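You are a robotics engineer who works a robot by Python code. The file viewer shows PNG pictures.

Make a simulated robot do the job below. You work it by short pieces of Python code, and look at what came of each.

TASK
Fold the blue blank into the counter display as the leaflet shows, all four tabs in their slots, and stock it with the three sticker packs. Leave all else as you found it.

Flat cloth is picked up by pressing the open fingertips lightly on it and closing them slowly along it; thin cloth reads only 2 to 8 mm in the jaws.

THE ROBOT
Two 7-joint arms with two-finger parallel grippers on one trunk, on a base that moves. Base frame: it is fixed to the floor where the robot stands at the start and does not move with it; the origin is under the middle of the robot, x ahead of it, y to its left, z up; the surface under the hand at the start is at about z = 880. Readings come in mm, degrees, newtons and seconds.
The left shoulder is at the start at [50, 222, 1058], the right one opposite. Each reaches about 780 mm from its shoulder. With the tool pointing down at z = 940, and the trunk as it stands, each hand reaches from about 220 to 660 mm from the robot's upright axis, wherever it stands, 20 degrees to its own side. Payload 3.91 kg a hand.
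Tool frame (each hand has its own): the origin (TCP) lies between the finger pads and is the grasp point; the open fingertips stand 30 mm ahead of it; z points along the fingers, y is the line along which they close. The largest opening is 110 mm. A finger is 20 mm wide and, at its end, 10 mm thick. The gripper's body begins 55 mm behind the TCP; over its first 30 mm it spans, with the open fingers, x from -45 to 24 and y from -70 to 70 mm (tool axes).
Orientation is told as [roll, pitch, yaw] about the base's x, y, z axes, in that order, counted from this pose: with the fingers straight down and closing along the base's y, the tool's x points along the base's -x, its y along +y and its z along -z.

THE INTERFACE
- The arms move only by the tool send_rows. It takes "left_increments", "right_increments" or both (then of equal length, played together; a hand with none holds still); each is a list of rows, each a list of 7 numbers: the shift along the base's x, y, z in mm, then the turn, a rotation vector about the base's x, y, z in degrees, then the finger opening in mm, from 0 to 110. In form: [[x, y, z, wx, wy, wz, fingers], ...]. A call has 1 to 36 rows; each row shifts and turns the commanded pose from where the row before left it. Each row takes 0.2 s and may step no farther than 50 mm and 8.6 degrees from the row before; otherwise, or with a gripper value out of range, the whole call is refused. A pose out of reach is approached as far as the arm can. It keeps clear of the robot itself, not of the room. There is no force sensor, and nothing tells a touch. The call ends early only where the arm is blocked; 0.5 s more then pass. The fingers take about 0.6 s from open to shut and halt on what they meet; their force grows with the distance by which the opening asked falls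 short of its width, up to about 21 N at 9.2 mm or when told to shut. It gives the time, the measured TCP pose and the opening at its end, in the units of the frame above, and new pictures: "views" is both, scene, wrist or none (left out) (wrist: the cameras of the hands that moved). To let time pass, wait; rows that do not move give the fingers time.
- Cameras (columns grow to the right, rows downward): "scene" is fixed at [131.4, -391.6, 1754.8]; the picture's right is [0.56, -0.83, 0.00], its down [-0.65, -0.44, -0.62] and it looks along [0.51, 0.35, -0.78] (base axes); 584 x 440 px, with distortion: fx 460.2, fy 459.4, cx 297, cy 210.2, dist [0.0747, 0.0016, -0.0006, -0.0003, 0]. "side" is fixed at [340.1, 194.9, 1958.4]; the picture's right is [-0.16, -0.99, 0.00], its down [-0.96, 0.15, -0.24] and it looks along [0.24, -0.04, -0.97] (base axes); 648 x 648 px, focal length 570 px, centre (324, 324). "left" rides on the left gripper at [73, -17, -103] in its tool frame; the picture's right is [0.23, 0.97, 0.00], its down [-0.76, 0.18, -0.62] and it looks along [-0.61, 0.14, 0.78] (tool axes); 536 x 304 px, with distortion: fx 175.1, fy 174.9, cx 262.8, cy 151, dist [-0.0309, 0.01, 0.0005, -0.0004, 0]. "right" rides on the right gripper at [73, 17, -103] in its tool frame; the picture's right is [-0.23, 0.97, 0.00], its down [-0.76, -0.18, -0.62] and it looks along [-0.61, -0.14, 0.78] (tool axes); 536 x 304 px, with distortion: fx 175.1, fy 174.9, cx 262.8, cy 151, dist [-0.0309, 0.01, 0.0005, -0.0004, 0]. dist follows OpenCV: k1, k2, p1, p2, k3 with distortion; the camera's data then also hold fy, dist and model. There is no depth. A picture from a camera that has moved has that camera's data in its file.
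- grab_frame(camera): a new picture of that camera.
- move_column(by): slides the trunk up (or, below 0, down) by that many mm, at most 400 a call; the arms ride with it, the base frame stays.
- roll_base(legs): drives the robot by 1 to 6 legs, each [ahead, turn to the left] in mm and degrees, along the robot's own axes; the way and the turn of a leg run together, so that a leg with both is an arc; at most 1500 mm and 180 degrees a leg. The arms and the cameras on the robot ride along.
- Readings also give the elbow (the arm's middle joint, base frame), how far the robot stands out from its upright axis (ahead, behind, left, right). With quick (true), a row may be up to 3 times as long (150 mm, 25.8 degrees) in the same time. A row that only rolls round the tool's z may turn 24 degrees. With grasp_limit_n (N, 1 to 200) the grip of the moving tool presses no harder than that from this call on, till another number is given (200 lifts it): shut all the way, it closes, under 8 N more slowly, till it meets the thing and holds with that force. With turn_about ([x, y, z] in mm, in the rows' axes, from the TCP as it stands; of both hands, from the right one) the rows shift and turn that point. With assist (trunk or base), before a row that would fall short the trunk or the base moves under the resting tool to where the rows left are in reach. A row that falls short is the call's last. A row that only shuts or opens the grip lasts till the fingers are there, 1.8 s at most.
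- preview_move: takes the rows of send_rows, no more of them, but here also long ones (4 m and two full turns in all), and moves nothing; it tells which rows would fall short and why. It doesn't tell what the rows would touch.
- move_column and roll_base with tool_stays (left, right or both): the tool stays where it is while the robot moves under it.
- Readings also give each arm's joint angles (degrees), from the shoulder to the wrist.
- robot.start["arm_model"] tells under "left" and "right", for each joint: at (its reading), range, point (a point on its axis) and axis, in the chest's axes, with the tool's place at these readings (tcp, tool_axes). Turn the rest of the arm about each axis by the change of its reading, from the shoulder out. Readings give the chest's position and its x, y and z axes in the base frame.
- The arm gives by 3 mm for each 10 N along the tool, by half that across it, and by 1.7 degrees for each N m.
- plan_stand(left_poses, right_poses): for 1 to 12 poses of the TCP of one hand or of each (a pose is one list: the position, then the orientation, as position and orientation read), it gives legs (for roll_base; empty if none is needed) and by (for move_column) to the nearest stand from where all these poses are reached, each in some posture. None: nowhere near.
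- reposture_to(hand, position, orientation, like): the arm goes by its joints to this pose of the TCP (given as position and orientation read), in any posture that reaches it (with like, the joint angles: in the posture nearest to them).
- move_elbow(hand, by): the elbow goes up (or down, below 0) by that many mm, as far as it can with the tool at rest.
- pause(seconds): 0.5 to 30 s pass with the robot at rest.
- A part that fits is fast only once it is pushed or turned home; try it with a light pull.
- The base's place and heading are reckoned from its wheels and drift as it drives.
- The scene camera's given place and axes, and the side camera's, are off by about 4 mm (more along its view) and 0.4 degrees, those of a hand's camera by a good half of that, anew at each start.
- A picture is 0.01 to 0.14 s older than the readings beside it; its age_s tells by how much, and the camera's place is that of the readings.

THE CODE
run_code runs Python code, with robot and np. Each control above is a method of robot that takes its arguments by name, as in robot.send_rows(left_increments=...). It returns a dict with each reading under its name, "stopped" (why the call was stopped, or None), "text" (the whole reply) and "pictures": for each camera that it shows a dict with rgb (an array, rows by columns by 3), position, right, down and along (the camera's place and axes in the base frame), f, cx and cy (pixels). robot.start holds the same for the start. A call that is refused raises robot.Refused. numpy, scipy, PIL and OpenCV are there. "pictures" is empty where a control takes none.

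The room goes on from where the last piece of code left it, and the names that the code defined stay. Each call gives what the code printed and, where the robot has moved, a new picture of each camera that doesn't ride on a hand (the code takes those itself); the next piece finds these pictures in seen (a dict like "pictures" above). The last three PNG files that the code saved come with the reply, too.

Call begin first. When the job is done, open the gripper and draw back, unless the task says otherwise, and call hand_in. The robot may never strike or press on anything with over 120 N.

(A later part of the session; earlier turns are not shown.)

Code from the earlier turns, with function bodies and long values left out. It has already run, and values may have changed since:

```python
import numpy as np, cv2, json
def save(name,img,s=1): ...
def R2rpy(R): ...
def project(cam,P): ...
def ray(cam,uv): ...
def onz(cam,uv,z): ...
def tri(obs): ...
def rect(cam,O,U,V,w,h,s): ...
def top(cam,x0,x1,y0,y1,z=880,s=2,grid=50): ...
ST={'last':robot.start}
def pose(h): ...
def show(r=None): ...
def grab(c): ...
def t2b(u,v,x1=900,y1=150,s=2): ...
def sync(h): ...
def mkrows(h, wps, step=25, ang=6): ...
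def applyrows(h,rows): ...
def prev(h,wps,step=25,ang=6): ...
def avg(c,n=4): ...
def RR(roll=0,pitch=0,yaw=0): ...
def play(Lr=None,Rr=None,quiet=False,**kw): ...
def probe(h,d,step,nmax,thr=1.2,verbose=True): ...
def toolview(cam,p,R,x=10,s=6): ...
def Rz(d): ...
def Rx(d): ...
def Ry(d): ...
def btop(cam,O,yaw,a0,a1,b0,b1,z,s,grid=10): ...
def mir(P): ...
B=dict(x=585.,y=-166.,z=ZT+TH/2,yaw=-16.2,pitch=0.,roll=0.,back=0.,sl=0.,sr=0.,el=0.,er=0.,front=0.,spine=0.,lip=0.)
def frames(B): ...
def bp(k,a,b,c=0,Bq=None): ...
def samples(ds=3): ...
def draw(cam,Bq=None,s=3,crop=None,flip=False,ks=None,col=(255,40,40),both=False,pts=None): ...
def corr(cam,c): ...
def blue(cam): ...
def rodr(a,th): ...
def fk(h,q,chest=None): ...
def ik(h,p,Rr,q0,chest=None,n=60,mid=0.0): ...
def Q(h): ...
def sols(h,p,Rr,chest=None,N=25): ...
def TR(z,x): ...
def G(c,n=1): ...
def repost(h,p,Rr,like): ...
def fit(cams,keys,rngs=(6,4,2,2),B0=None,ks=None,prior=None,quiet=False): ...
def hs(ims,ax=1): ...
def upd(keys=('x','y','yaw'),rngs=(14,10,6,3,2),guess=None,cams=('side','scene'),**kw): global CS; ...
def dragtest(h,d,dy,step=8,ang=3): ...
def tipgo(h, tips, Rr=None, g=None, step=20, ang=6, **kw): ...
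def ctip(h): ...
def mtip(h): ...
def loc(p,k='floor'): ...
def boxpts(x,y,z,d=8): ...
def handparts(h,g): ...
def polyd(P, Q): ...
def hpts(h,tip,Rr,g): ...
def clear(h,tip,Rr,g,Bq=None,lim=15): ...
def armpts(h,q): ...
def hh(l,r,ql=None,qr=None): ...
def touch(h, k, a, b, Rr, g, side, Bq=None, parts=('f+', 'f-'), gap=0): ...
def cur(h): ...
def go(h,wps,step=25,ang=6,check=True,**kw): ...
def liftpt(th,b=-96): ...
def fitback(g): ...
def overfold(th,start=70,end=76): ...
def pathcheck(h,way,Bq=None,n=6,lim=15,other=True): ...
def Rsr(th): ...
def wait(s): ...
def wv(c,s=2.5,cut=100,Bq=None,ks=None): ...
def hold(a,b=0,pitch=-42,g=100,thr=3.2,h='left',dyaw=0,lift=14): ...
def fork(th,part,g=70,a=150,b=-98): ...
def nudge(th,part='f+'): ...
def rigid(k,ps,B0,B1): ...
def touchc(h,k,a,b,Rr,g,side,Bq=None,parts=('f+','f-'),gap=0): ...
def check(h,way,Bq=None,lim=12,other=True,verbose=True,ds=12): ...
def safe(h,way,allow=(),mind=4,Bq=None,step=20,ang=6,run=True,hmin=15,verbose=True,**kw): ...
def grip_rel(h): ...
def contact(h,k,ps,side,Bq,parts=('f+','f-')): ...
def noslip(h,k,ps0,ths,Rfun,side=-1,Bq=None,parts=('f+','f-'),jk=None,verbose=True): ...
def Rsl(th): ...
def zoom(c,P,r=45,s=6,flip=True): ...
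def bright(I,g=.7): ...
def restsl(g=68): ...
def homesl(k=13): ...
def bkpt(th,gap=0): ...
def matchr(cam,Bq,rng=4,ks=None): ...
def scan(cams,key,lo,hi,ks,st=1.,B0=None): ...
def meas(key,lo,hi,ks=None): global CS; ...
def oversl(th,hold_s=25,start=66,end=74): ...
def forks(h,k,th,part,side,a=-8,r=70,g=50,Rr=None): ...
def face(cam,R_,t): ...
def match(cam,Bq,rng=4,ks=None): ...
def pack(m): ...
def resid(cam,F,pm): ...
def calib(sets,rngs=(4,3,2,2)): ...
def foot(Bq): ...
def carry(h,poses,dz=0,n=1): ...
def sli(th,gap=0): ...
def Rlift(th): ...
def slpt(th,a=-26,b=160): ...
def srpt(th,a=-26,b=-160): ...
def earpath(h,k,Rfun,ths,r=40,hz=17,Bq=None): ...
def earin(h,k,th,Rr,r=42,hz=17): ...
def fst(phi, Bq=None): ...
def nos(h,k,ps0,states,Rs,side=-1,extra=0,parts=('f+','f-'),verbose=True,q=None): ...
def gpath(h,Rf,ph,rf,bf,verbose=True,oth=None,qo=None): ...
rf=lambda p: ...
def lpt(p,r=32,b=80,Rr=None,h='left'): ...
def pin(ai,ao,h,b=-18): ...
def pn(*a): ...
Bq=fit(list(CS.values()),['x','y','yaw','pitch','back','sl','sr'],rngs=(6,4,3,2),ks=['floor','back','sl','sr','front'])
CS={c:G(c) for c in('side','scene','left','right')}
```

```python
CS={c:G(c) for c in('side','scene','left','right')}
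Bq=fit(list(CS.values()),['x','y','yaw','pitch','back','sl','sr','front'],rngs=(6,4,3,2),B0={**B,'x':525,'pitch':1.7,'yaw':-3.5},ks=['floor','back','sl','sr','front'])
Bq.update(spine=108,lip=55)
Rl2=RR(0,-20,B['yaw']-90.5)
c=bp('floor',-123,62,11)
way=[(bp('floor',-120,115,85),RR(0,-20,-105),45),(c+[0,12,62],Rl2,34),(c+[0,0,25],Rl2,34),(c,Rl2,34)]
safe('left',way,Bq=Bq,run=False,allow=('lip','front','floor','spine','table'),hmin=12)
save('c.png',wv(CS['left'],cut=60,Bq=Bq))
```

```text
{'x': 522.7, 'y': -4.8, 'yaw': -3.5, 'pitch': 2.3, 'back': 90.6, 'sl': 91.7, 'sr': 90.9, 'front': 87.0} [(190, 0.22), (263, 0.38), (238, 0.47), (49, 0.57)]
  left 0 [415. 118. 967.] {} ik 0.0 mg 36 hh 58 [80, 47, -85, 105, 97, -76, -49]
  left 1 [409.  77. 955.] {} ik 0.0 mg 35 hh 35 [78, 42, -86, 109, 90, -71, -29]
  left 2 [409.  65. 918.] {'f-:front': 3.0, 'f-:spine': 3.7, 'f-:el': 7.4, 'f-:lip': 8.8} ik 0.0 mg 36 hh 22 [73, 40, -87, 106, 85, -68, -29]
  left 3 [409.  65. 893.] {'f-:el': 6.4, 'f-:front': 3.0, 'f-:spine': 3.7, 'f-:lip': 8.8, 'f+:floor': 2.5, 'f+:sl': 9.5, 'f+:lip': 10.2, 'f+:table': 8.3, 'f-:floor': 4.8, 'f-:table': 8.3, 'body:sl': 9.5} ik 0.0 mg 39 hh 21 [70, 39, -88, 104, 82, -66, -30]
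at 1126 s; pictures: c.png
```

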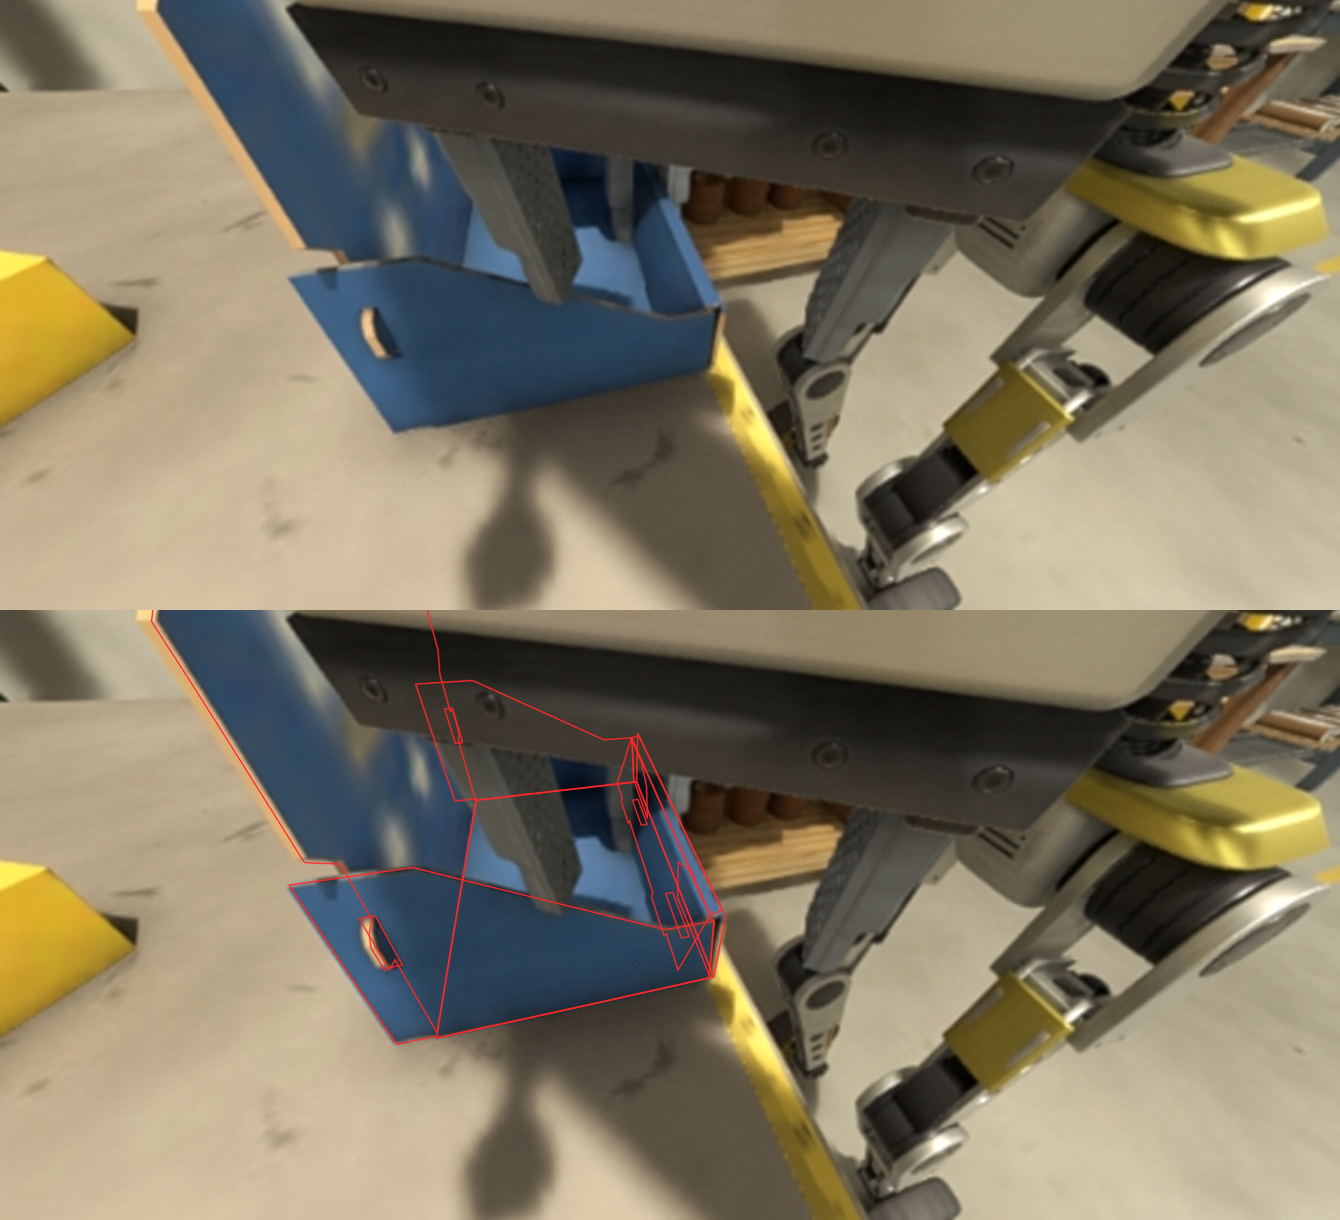

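```python
c=bp('floor',-123.5,62,11)
way=[(bp('floor',-120,115,85),RR(0,-20,-105),45),(c+[0,12,62],Rl2,35),(c+[0,0,25],Rl2,35),(c,Rl2,35)]
safe('left',way,Bq=Bq,allow=('lip','front','floor','spine','table'),hmin=12,verbose=False,step=10,quiet=True)
print(np.round(loc(mtip('left')),1),mtip('left')-ctip('left'),np.round(loc(mtip('right')),1),ST['last']['right_gripper_width'])
CS={c:G(c) for c in('left','right')}
save('c.png',wv(CS['left'],cut=60,Bq=Bq));save('a.png',bright(zoom(CS['left'],bp('floor',-120,70,10),r=50,s=8)))
```

```text
[-125.6   61.8   13.3] [-2.14520506 -0.05234037  2.27755862] [-126.4  -15.3    5.2] 19.5
at 1130 s; pictures: scene, side, c.png, a.png
```

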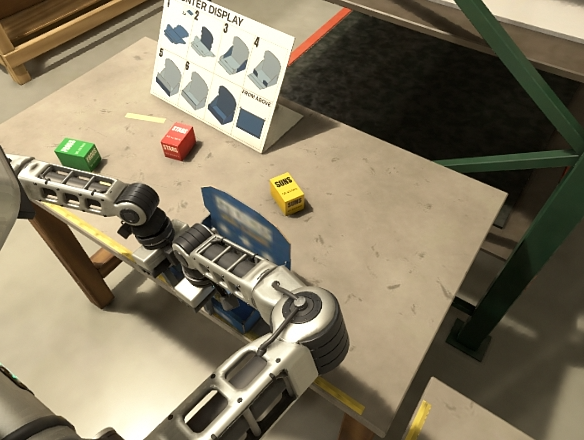

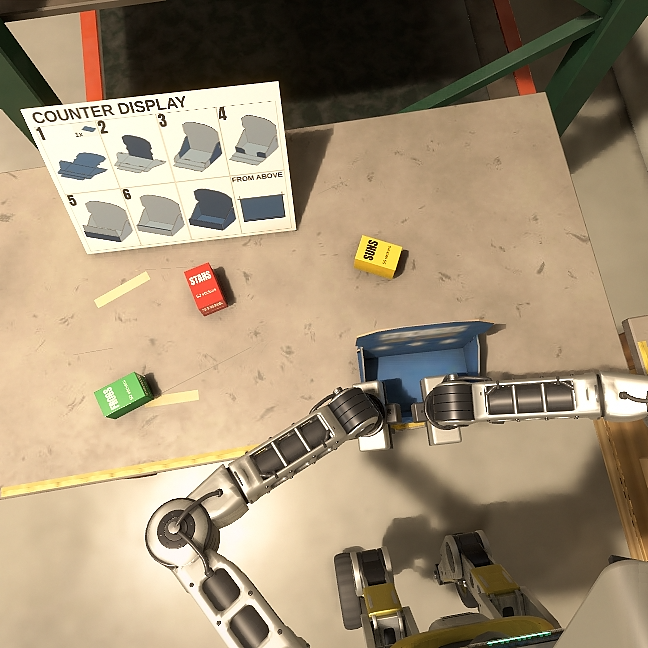

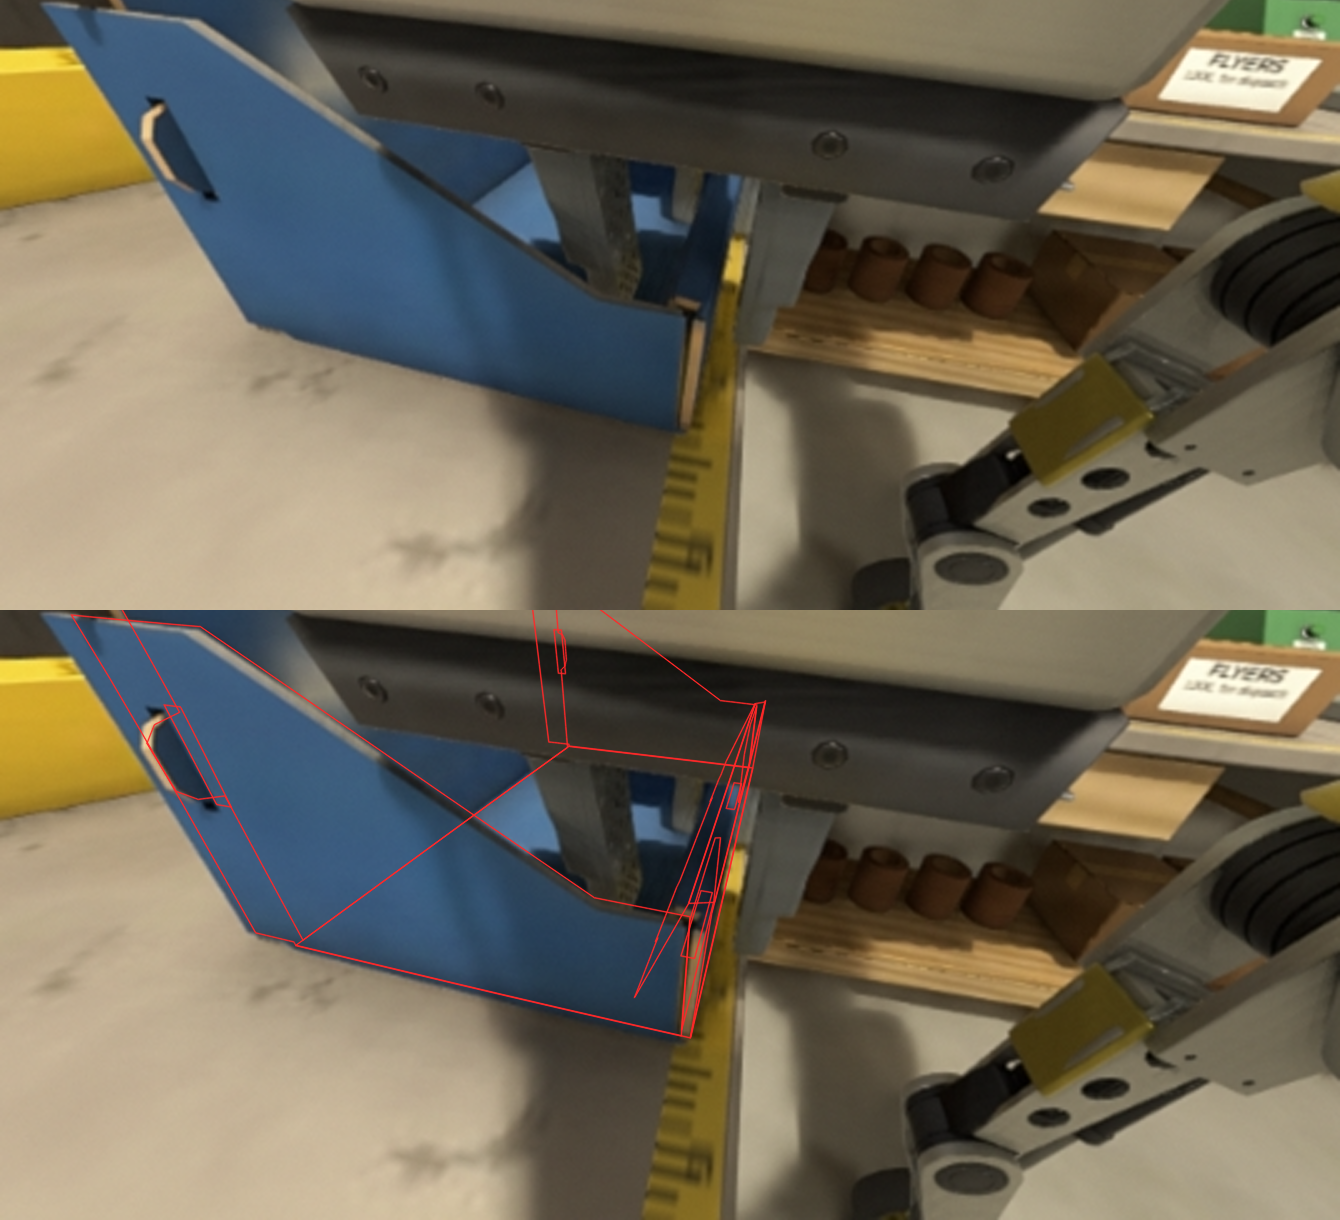

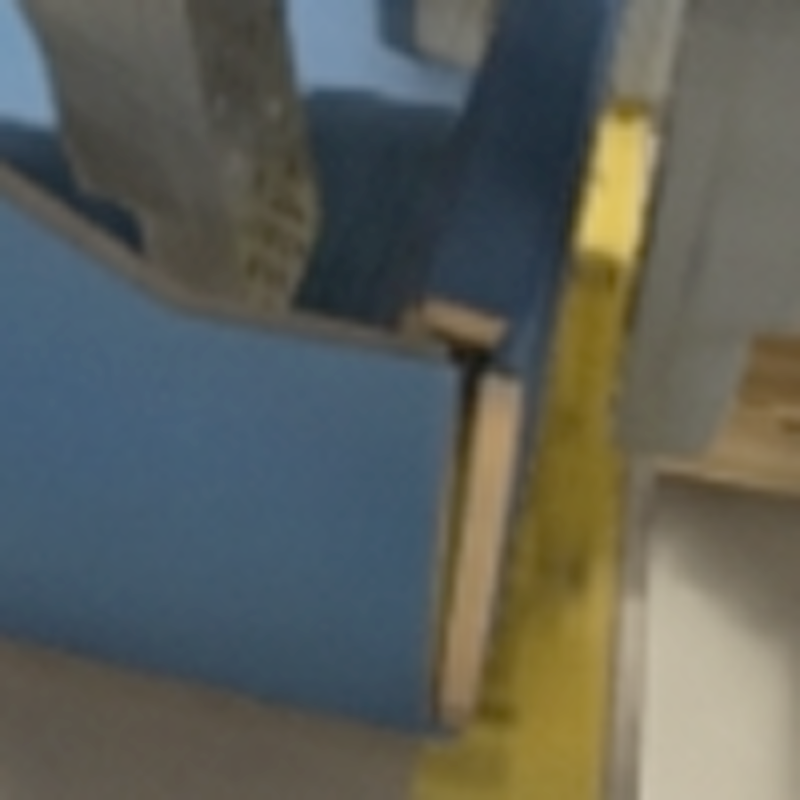

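```python
t,Rr,g=cur('left')
t=t+[-.5,0,-2]
def wd():return (ST['last']['left_gripper_width'],ST['last']['right_gripper_width'])
for g in (26,18,12,6):
    tipgo('left',[(t,Rr,g)],quiet=True);wait(.6);print(g,wd(),np.round(loc(mtip('left')),1),np.round(loc(mtip('right')),1),ST['last']['left_orientation'],ST['last']['right_orientation'])
tr,Rrr,gr=cur('right')
tipgo('right',[(tr,Rrr,3)],quiet=True);wait(1.5);print(wd())
CS={c:G(c) for c in('left','right','side')}
save('c.png',wv(CS['left'],cut=60,Bq=Bq));save('a.png',hs([bright(zoom(CS['left'],bp('floor',-125,70,10),r=45,s=7)),bright(zoom(CS['right'],bp('floor',-120,-35,5),r=45,s=7))]))
```

```text
26 (25.9, 19.5) [-125.2   61.9   10.9] [-126.4  -15.3    5.2] [-0.2, -20.1, -93.3] [-0.6, 0.1, 87.0]
18 (18.8, 18.4) [-125.5   61.8   11. ] [-126.4  -15.3    5.1] [-0.2, -20.1, -93.3] [-0.5, 0.1, 86.9]
12 (15.0, 15.2) [-125.4   62.    10.5] [-126.7  -15.     4.6] [0.1, -20.0, -93.6] [-0.4, 0.1, 86.8]
6 (9.9, 10.5) [-125.    62.    10.7] [-126.6  -15.1    4.2] [-0.1, -20.1, -93.4] [-0.2, 0.2, 86.9]
(9.1, 8.9)
at 1138 s; pictures: scene, side, c.png, a.png
```

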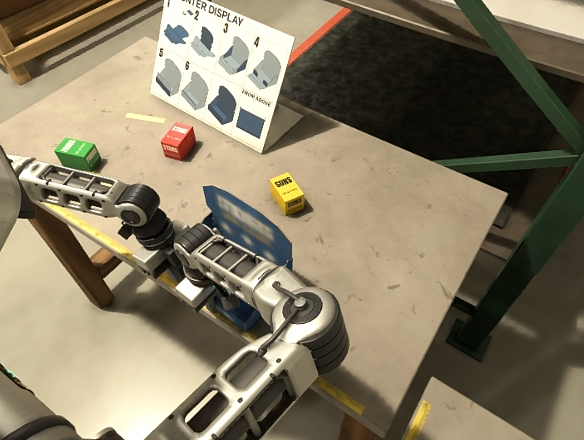

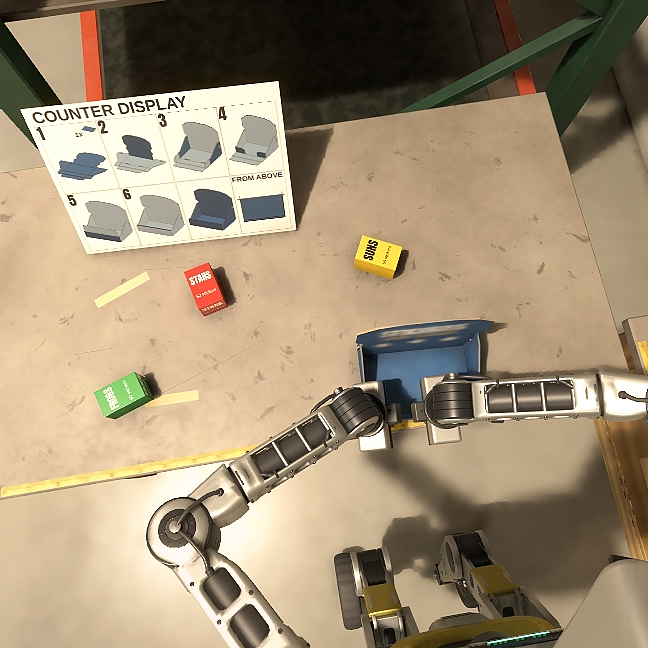

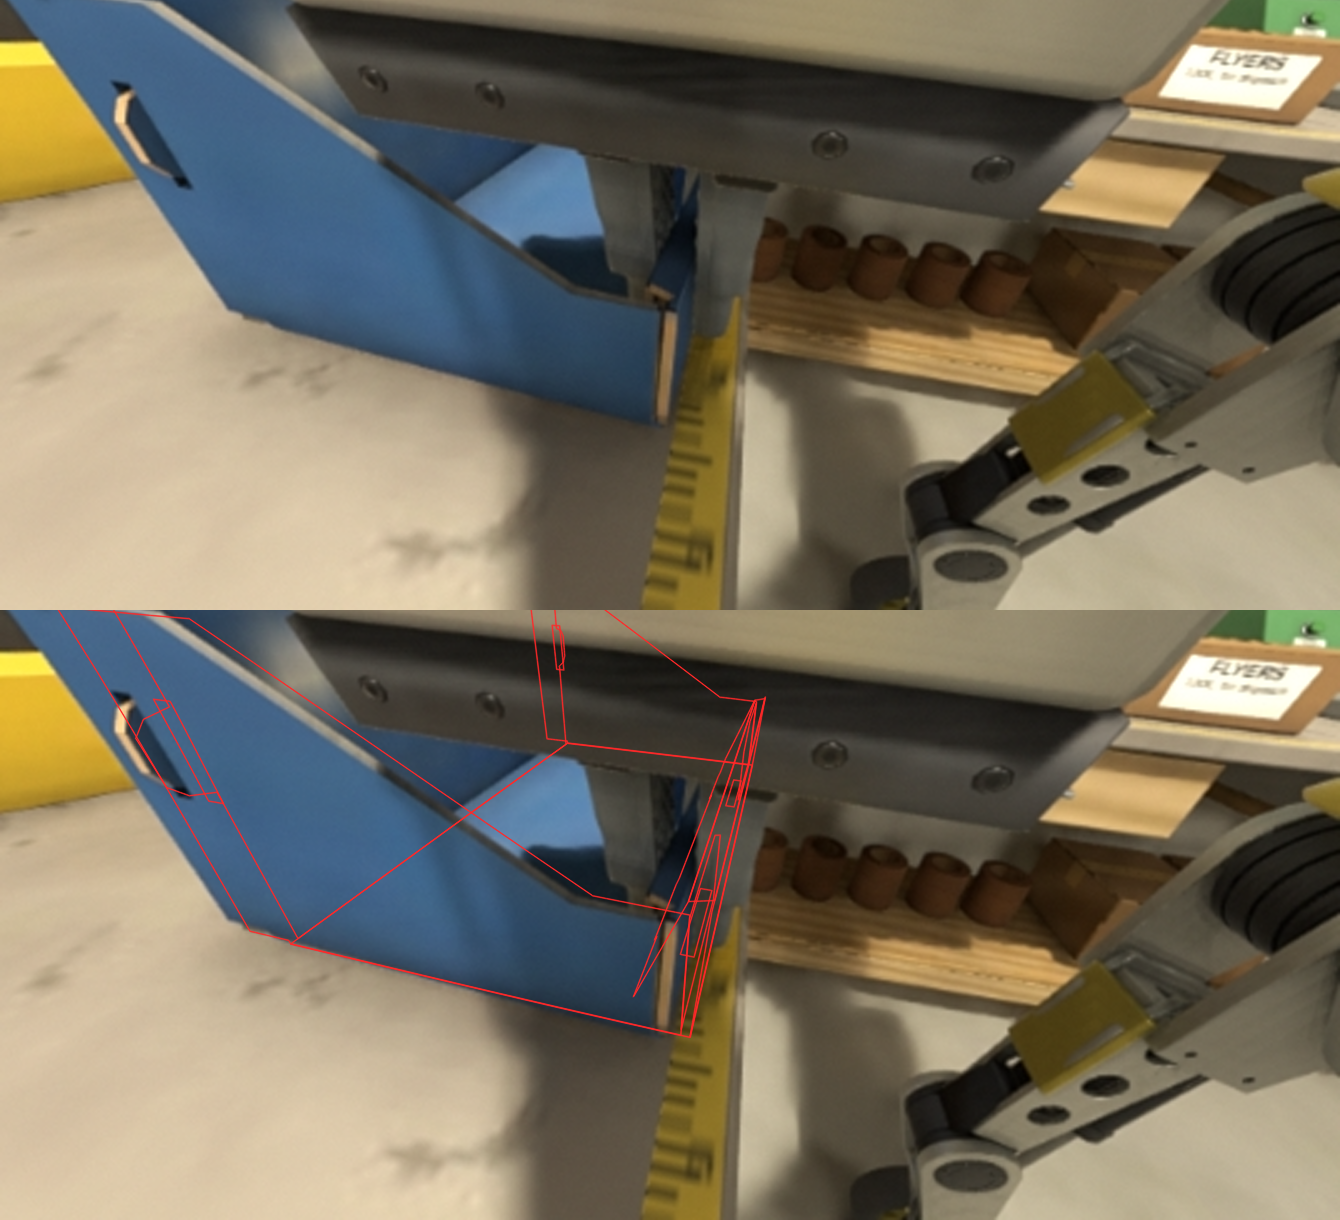

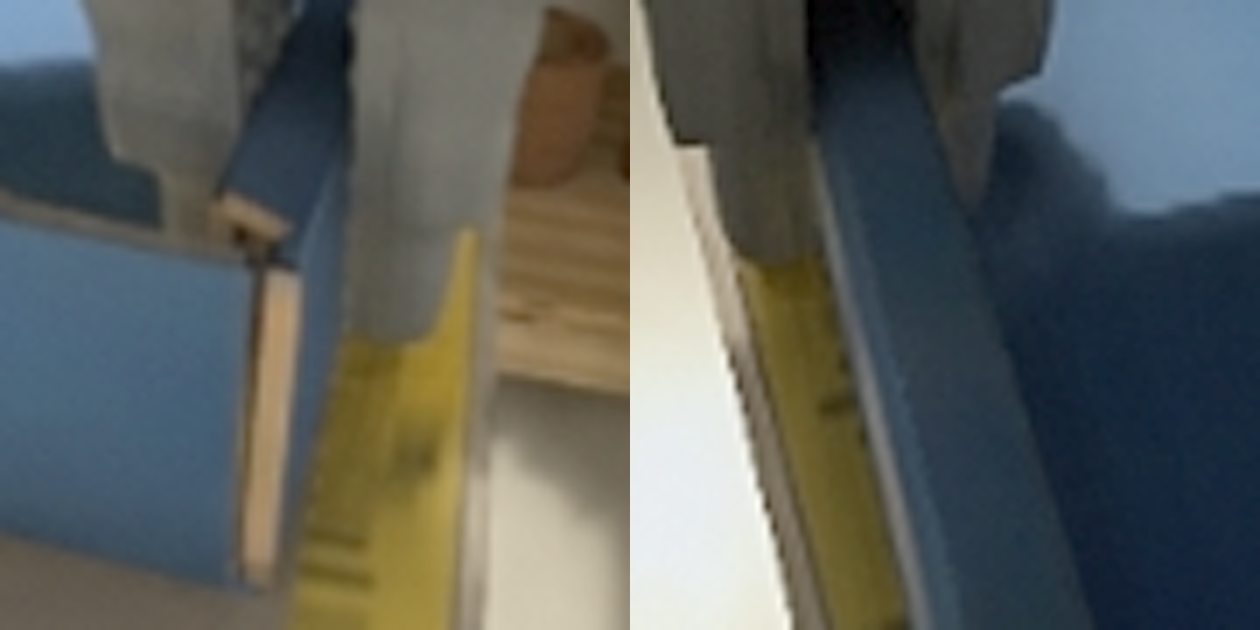

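```python
tl,Rl_,gl=cur('left')
tipgo('left',[(tl,Rl_,0)],quiet=True);wait(.6);print(wd())
tipgo('right',[(tr+[0,0,-1.5],Rrr,8)],quiet=True);wait(.6);print(wd())
ims=[bright(zoom(G('left'),bp('floor',-125,90,25),r=35,s=6))]
for dz in (2.5,5,7.5):
    tipgo('left',[(tl-[0,0,dz],Rl_,0)],quiet=True);wait(.5);print(dz,wd(),np.round(loc(mtip('left')),1),np.round(mtip('left')-ctip('left'),1),np.round(loc(mtip('right')),1))
    ims.append(bright(zoom(G('left'),bp('floor',-125,90,25),r=35,s=6)))
save('a.png',hs([hs(ims[:2]),hs(ims[2:])],0))
```

```text
(8.5, 8.9)
(8.5, 8.9)
2.5 (8.5, 8.9) [-126.6   60.4    8.8] [-2.7 -1.5  2.3] [-126.9  -15.5    2.2]
5 (8.5, 8.9) [-126.6   60.3    8.8] [-2.7 -1.6  4.8] [-127.   -15.5    2.2]
7.5 (8.5, 8.9) [-126.5   60.3    8.8] [-2.6 -1.6  7.3] [-127.   -15.5    2.2]
at 1144 s; pictures: scene, side, a.png
```

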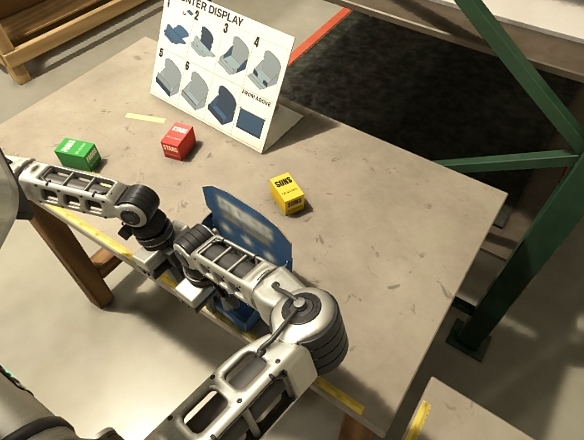

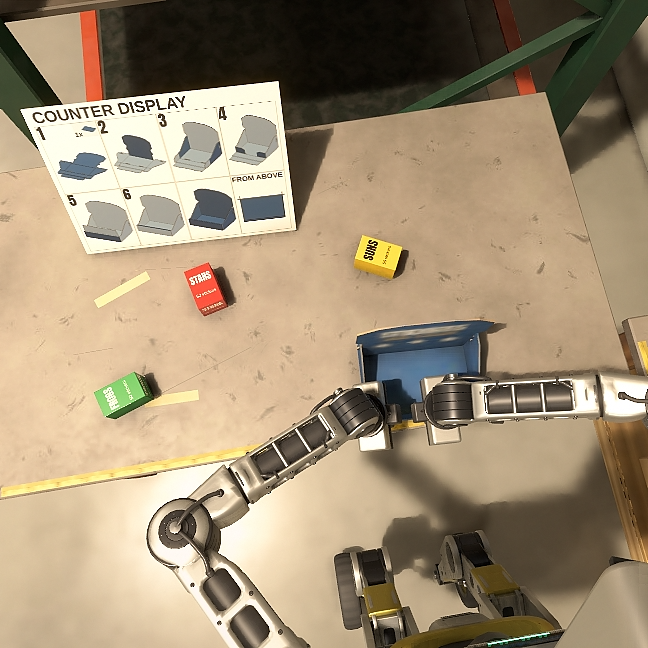

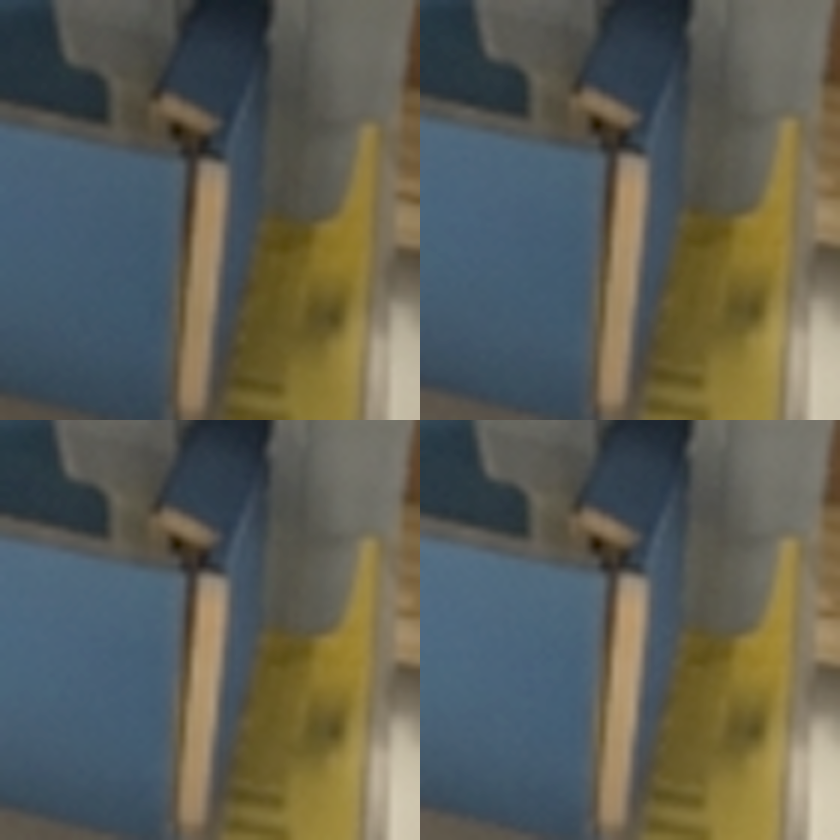

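```python
tipgo('left',[(tl-[0,0,1],Rl_,0)],step=3,quiet=True)
tipgo('left',[(tl-[0,0,1],Rl_,14)],quiet=True);wait(.6);print(wd())
ims=[bright(zoom(G('left'),bp('floor',-125,90,25),r=35,s=8))]
tipgo('left',[(tl+[1,0,0],Rl_,30)],quiet=True);wait(1.5);print(wd(),np.round(loc(mtip('right')),1))
ims.append(bright(zoom(G('left'),bp('floor',-125,90,25),r=35,s=8)))
save('a.png',hs(ims))
```

```text
(13.6, 8.9)
(29.8, 8.9) [-127.2  -15.5    2.2]
at 1148 s; pictures: scene, side, a.png
```

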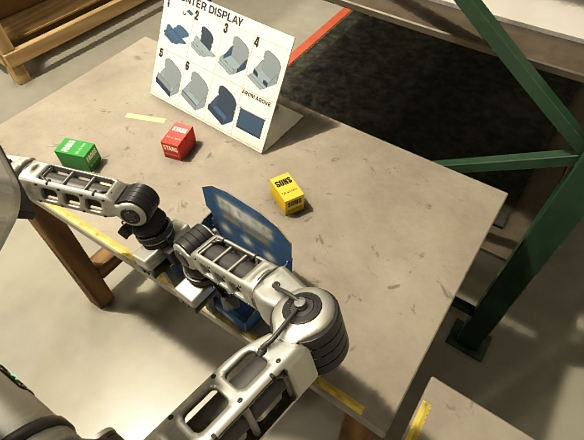

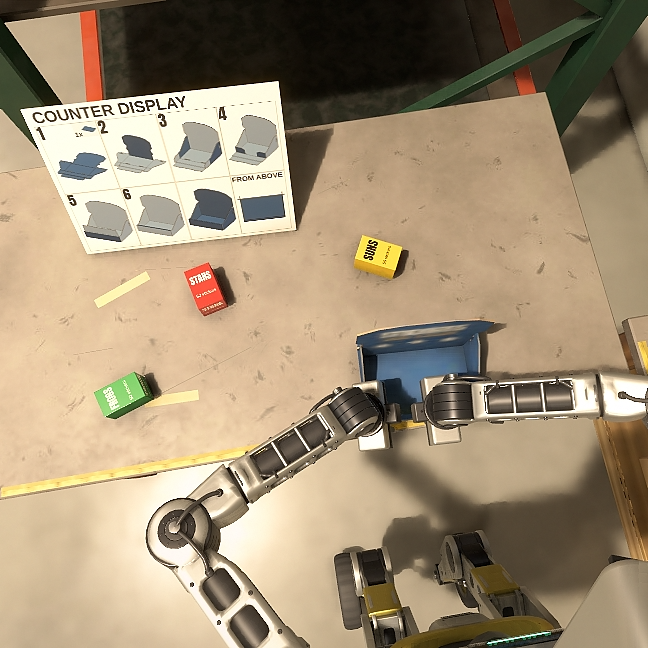

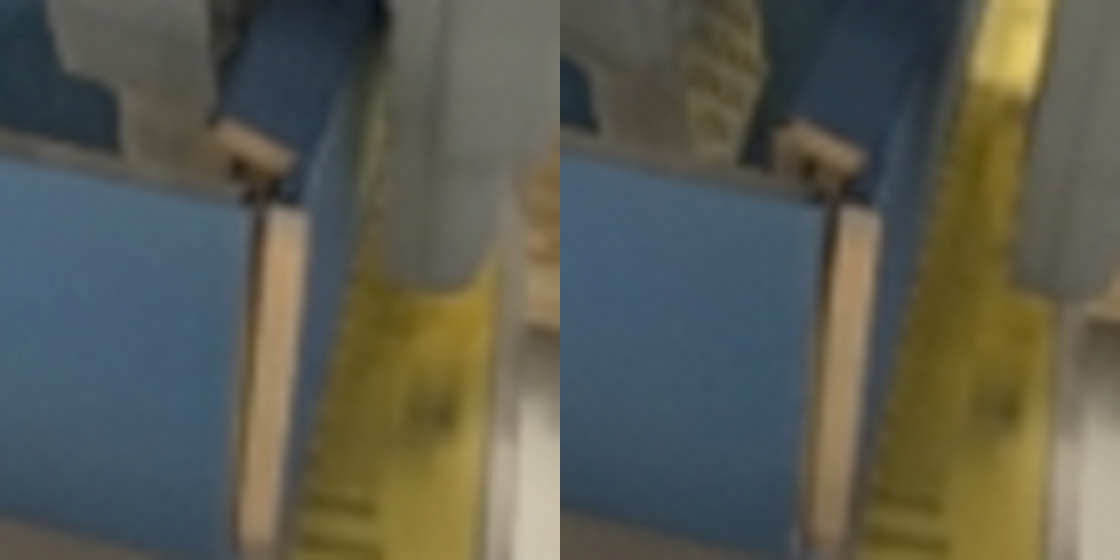

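```python
Bq=dict(B,x=529.6,spine=72,lip=108,front=89)
c=bp('floor',-139,66,60)
safe('left',[(tl+[1,3,30],Rl_,30),(tl+[1,8,52],Rl_,30),(c,Rl_,20)],Bq=Bq,allow=('lip','front','floor','spine','table','el'),hmin=12,step=10,quiet=True)
print(np.round(loc(mtip('left')),1))
cl=G('left');save('c.png',wv(cl,cut=60,Bq=Bq));save('a.png',bright(zoom(cl,bp('floor',-125,80,45),r=35,s=10)))
```

```text
left 0 [409.  68. 921.] {'f-:el': 10.2, 'f-:front': 6.8, 'f-:spine': 7.5} ik 0.0 mg 38 hh 23 [74, 40, -88, 106, 86, -68, -29]
  left 1 [409.  73. 943.] {'f-:front': 7.5, 'f-:spine': 7.9} ik 0.0 mg 36 hh 27 [76, 41, -86, 108, 88, -71, -29]
  left 2 [394.  70. 942.] {'f+:spine': 9.7, 'f+:lip': 10.7} ik 0.0 mg 33 hh 25 [75, 42, -86, 111, 86, -71, -26]
[-141.8   65.3   61.3]
at 1150 s; pictures: scene, side, c.png, a.png
```

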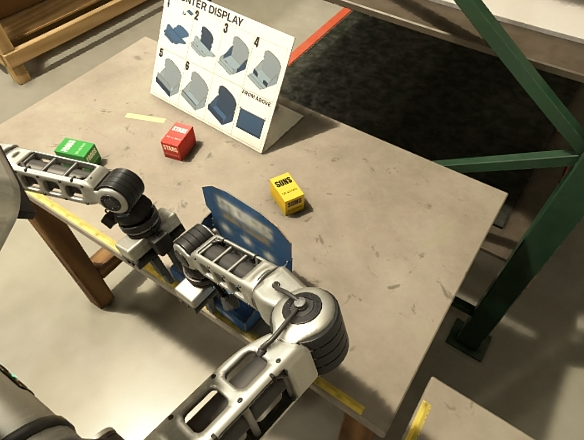

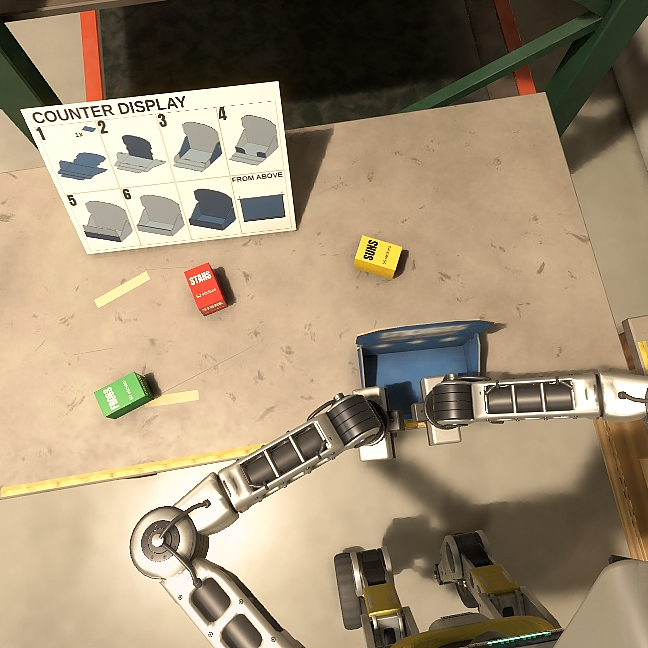

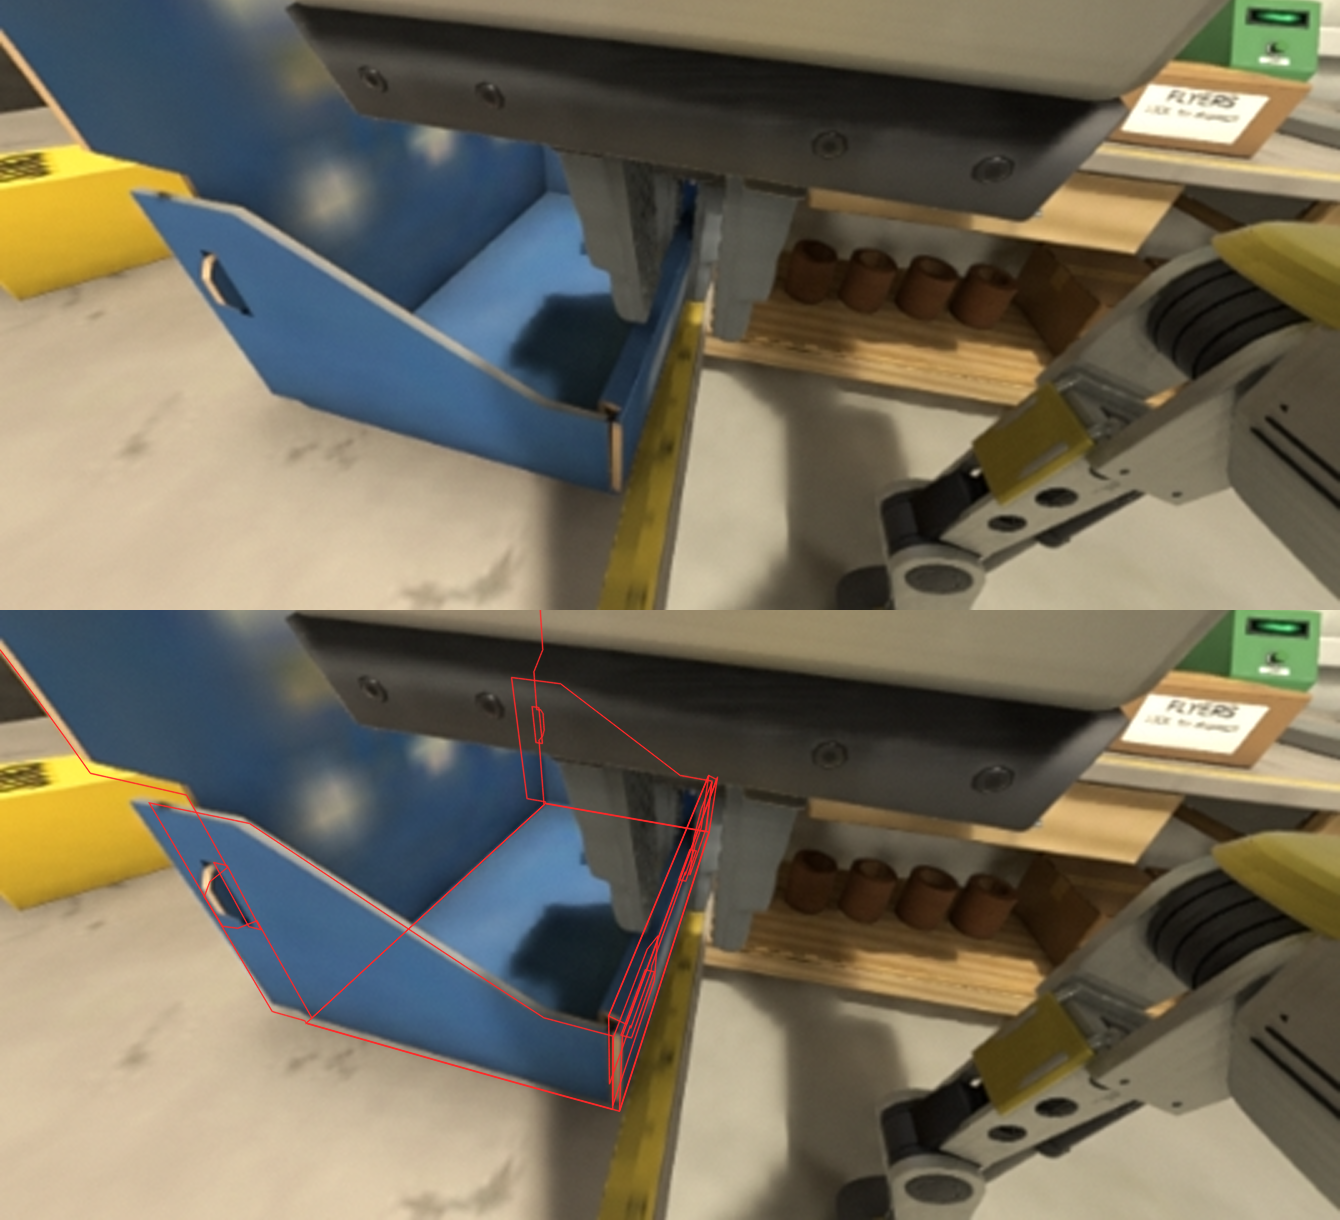

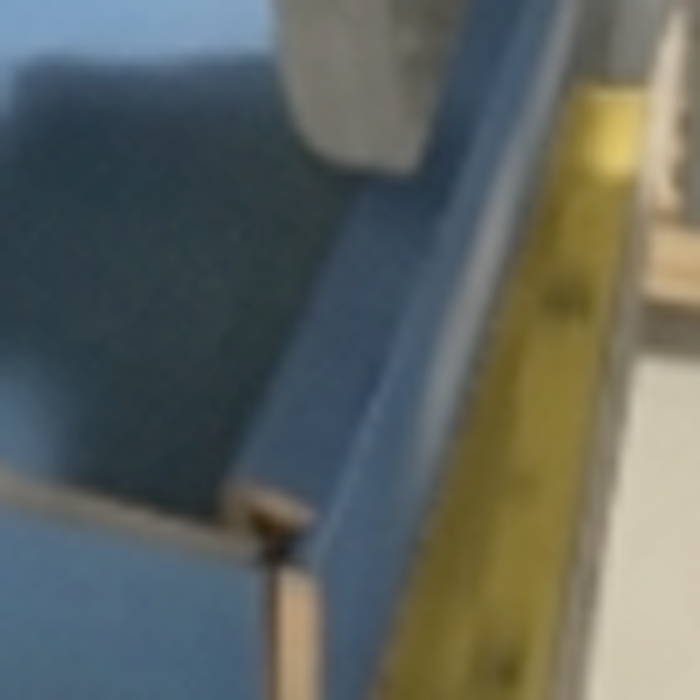

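```python
t0=ctip('left')+[1.5,0,0]
ims=[]
for i,dz in enumerate((5,8,9.5,11,12.5,14,15.5,17,18.5)):
    tipgo('left',[(t0-[0,0,dz],Rl_,20)],step=4,quiet=True)
    print(dz,np.round(loc(mtip('left')),1),np.round(mtip('left')-ctip('left'),1),wd(),np.round(loc(mtip('right')),1))
    if i in(1,4,6,8):ims.append(bright(zoom(G('left'),bp('floor',-125,85,45),r=25,s=10)))
save('a.png',hs([hs(ims[:2]),hs(ims[2:])],0))
```

```text
5 [-138.4   64.9   56.5] [-1.  -1.1  1.5] (20.5, 8.9) [-126.7  -15.9    1.7]
8 [-138.9   65.7   53.2] [-1.4 -0.3  1.2] (20.5, 8.9) [-126.7  -15.9    1.7]
9.5 [-139.1   65.9   52.1] [-1.6 -0.1  1.6] (20.5, 8.9) [-126.7  -15.9    1.7]
11 [-139.9   65.9   50.2] [-2.4 -0.1  1.2] (20.5, 8.9) [-126.7  -15.9    1.7]
12.5 [-139.8   66.6   48.9] [-2.3  0.6  1.4] (20.5, 8.9) [-126.7  -15.9    1.7]
14 [-139.5   66.3   48.5] [-2.   0.3  2.5] (20.1, 9.0) [-126.7  -15.9    1.5]
15.5 [-139.5   66.4   48.4] [-2.   0.4  3.9] (20.0, 8.9) [-126.7  -15.9    1.5]
17 [-139.2   65.5   47.6] [-1.7 -0.5  4.6] (19.9, 9.0) [-126.7  -15.9    1.5]
18.5 [-139.1   65.5   47.4] [-1.7 -0.4  5.9] (19.9, 9.0) [-126.7  -15.9    1.4]
at 1155 s; pictures: scene, side, a.png
```

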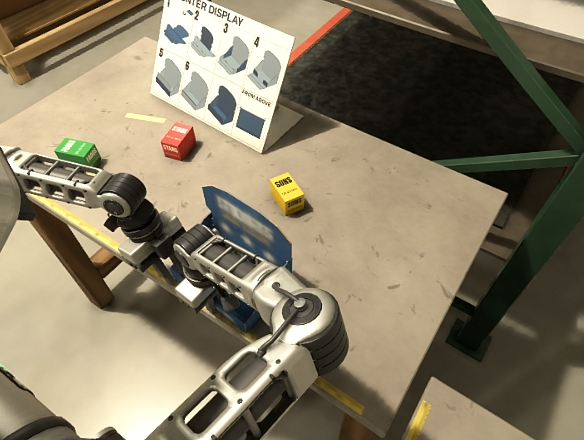

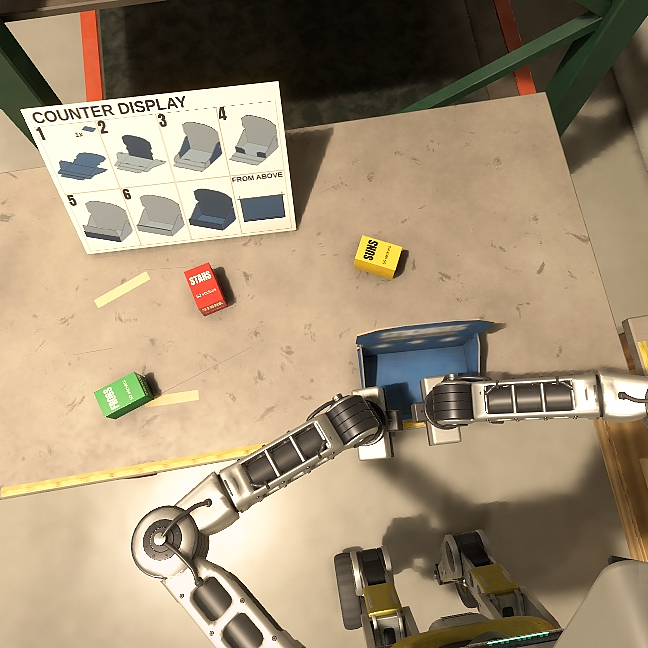

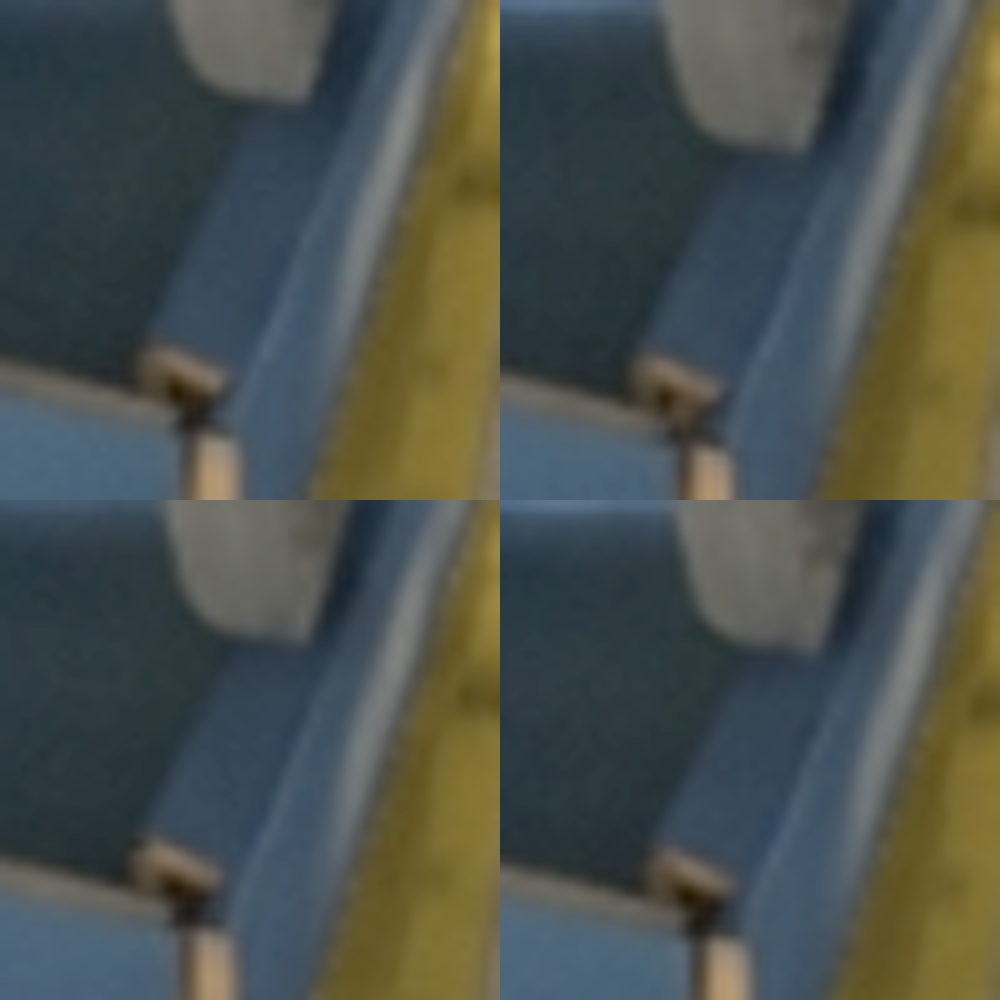

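```python
CS={c:G(c,3) for c in('side','scene','left','right')}
Bq=fit(list(CS.values()),['x','y','z','yaw','pitch','roll','back','sl','sr','front'],rngs=(6,4,3,2),B0=dict(B,x=529.6,spine=72,lip=108,front=89),ks=['floor','back','sl','sr','front'])
save('c.png',wv(CS['left'],cut=60,Bq=Bq));save('b.png',wv(dict(CS['right'],rgb=bright(CS['right']['rgb'])),cut=60,Bq=Bq));save('a.png',hs([draw(CS['side'],Bq,s=3,crop='auto',both=True),draw(CS['scene'],Bq,s=3,crop='auto',both=True)],0))
```

```text
{'x': 528.5, 'y': -5.9, 'z': 882.4, 'yaw': -3.3, 'pitch': 0.5, 'roll': -0.1, 'back': 90.0, 'sl': 89.1, 'sr': 90.6, 'front': 93.6} [(152, 0.27), (255, 0.44), (280, 0.47), (67, 1.05)]
at 1155 s; pictures: c.png, b.png, a.png
```

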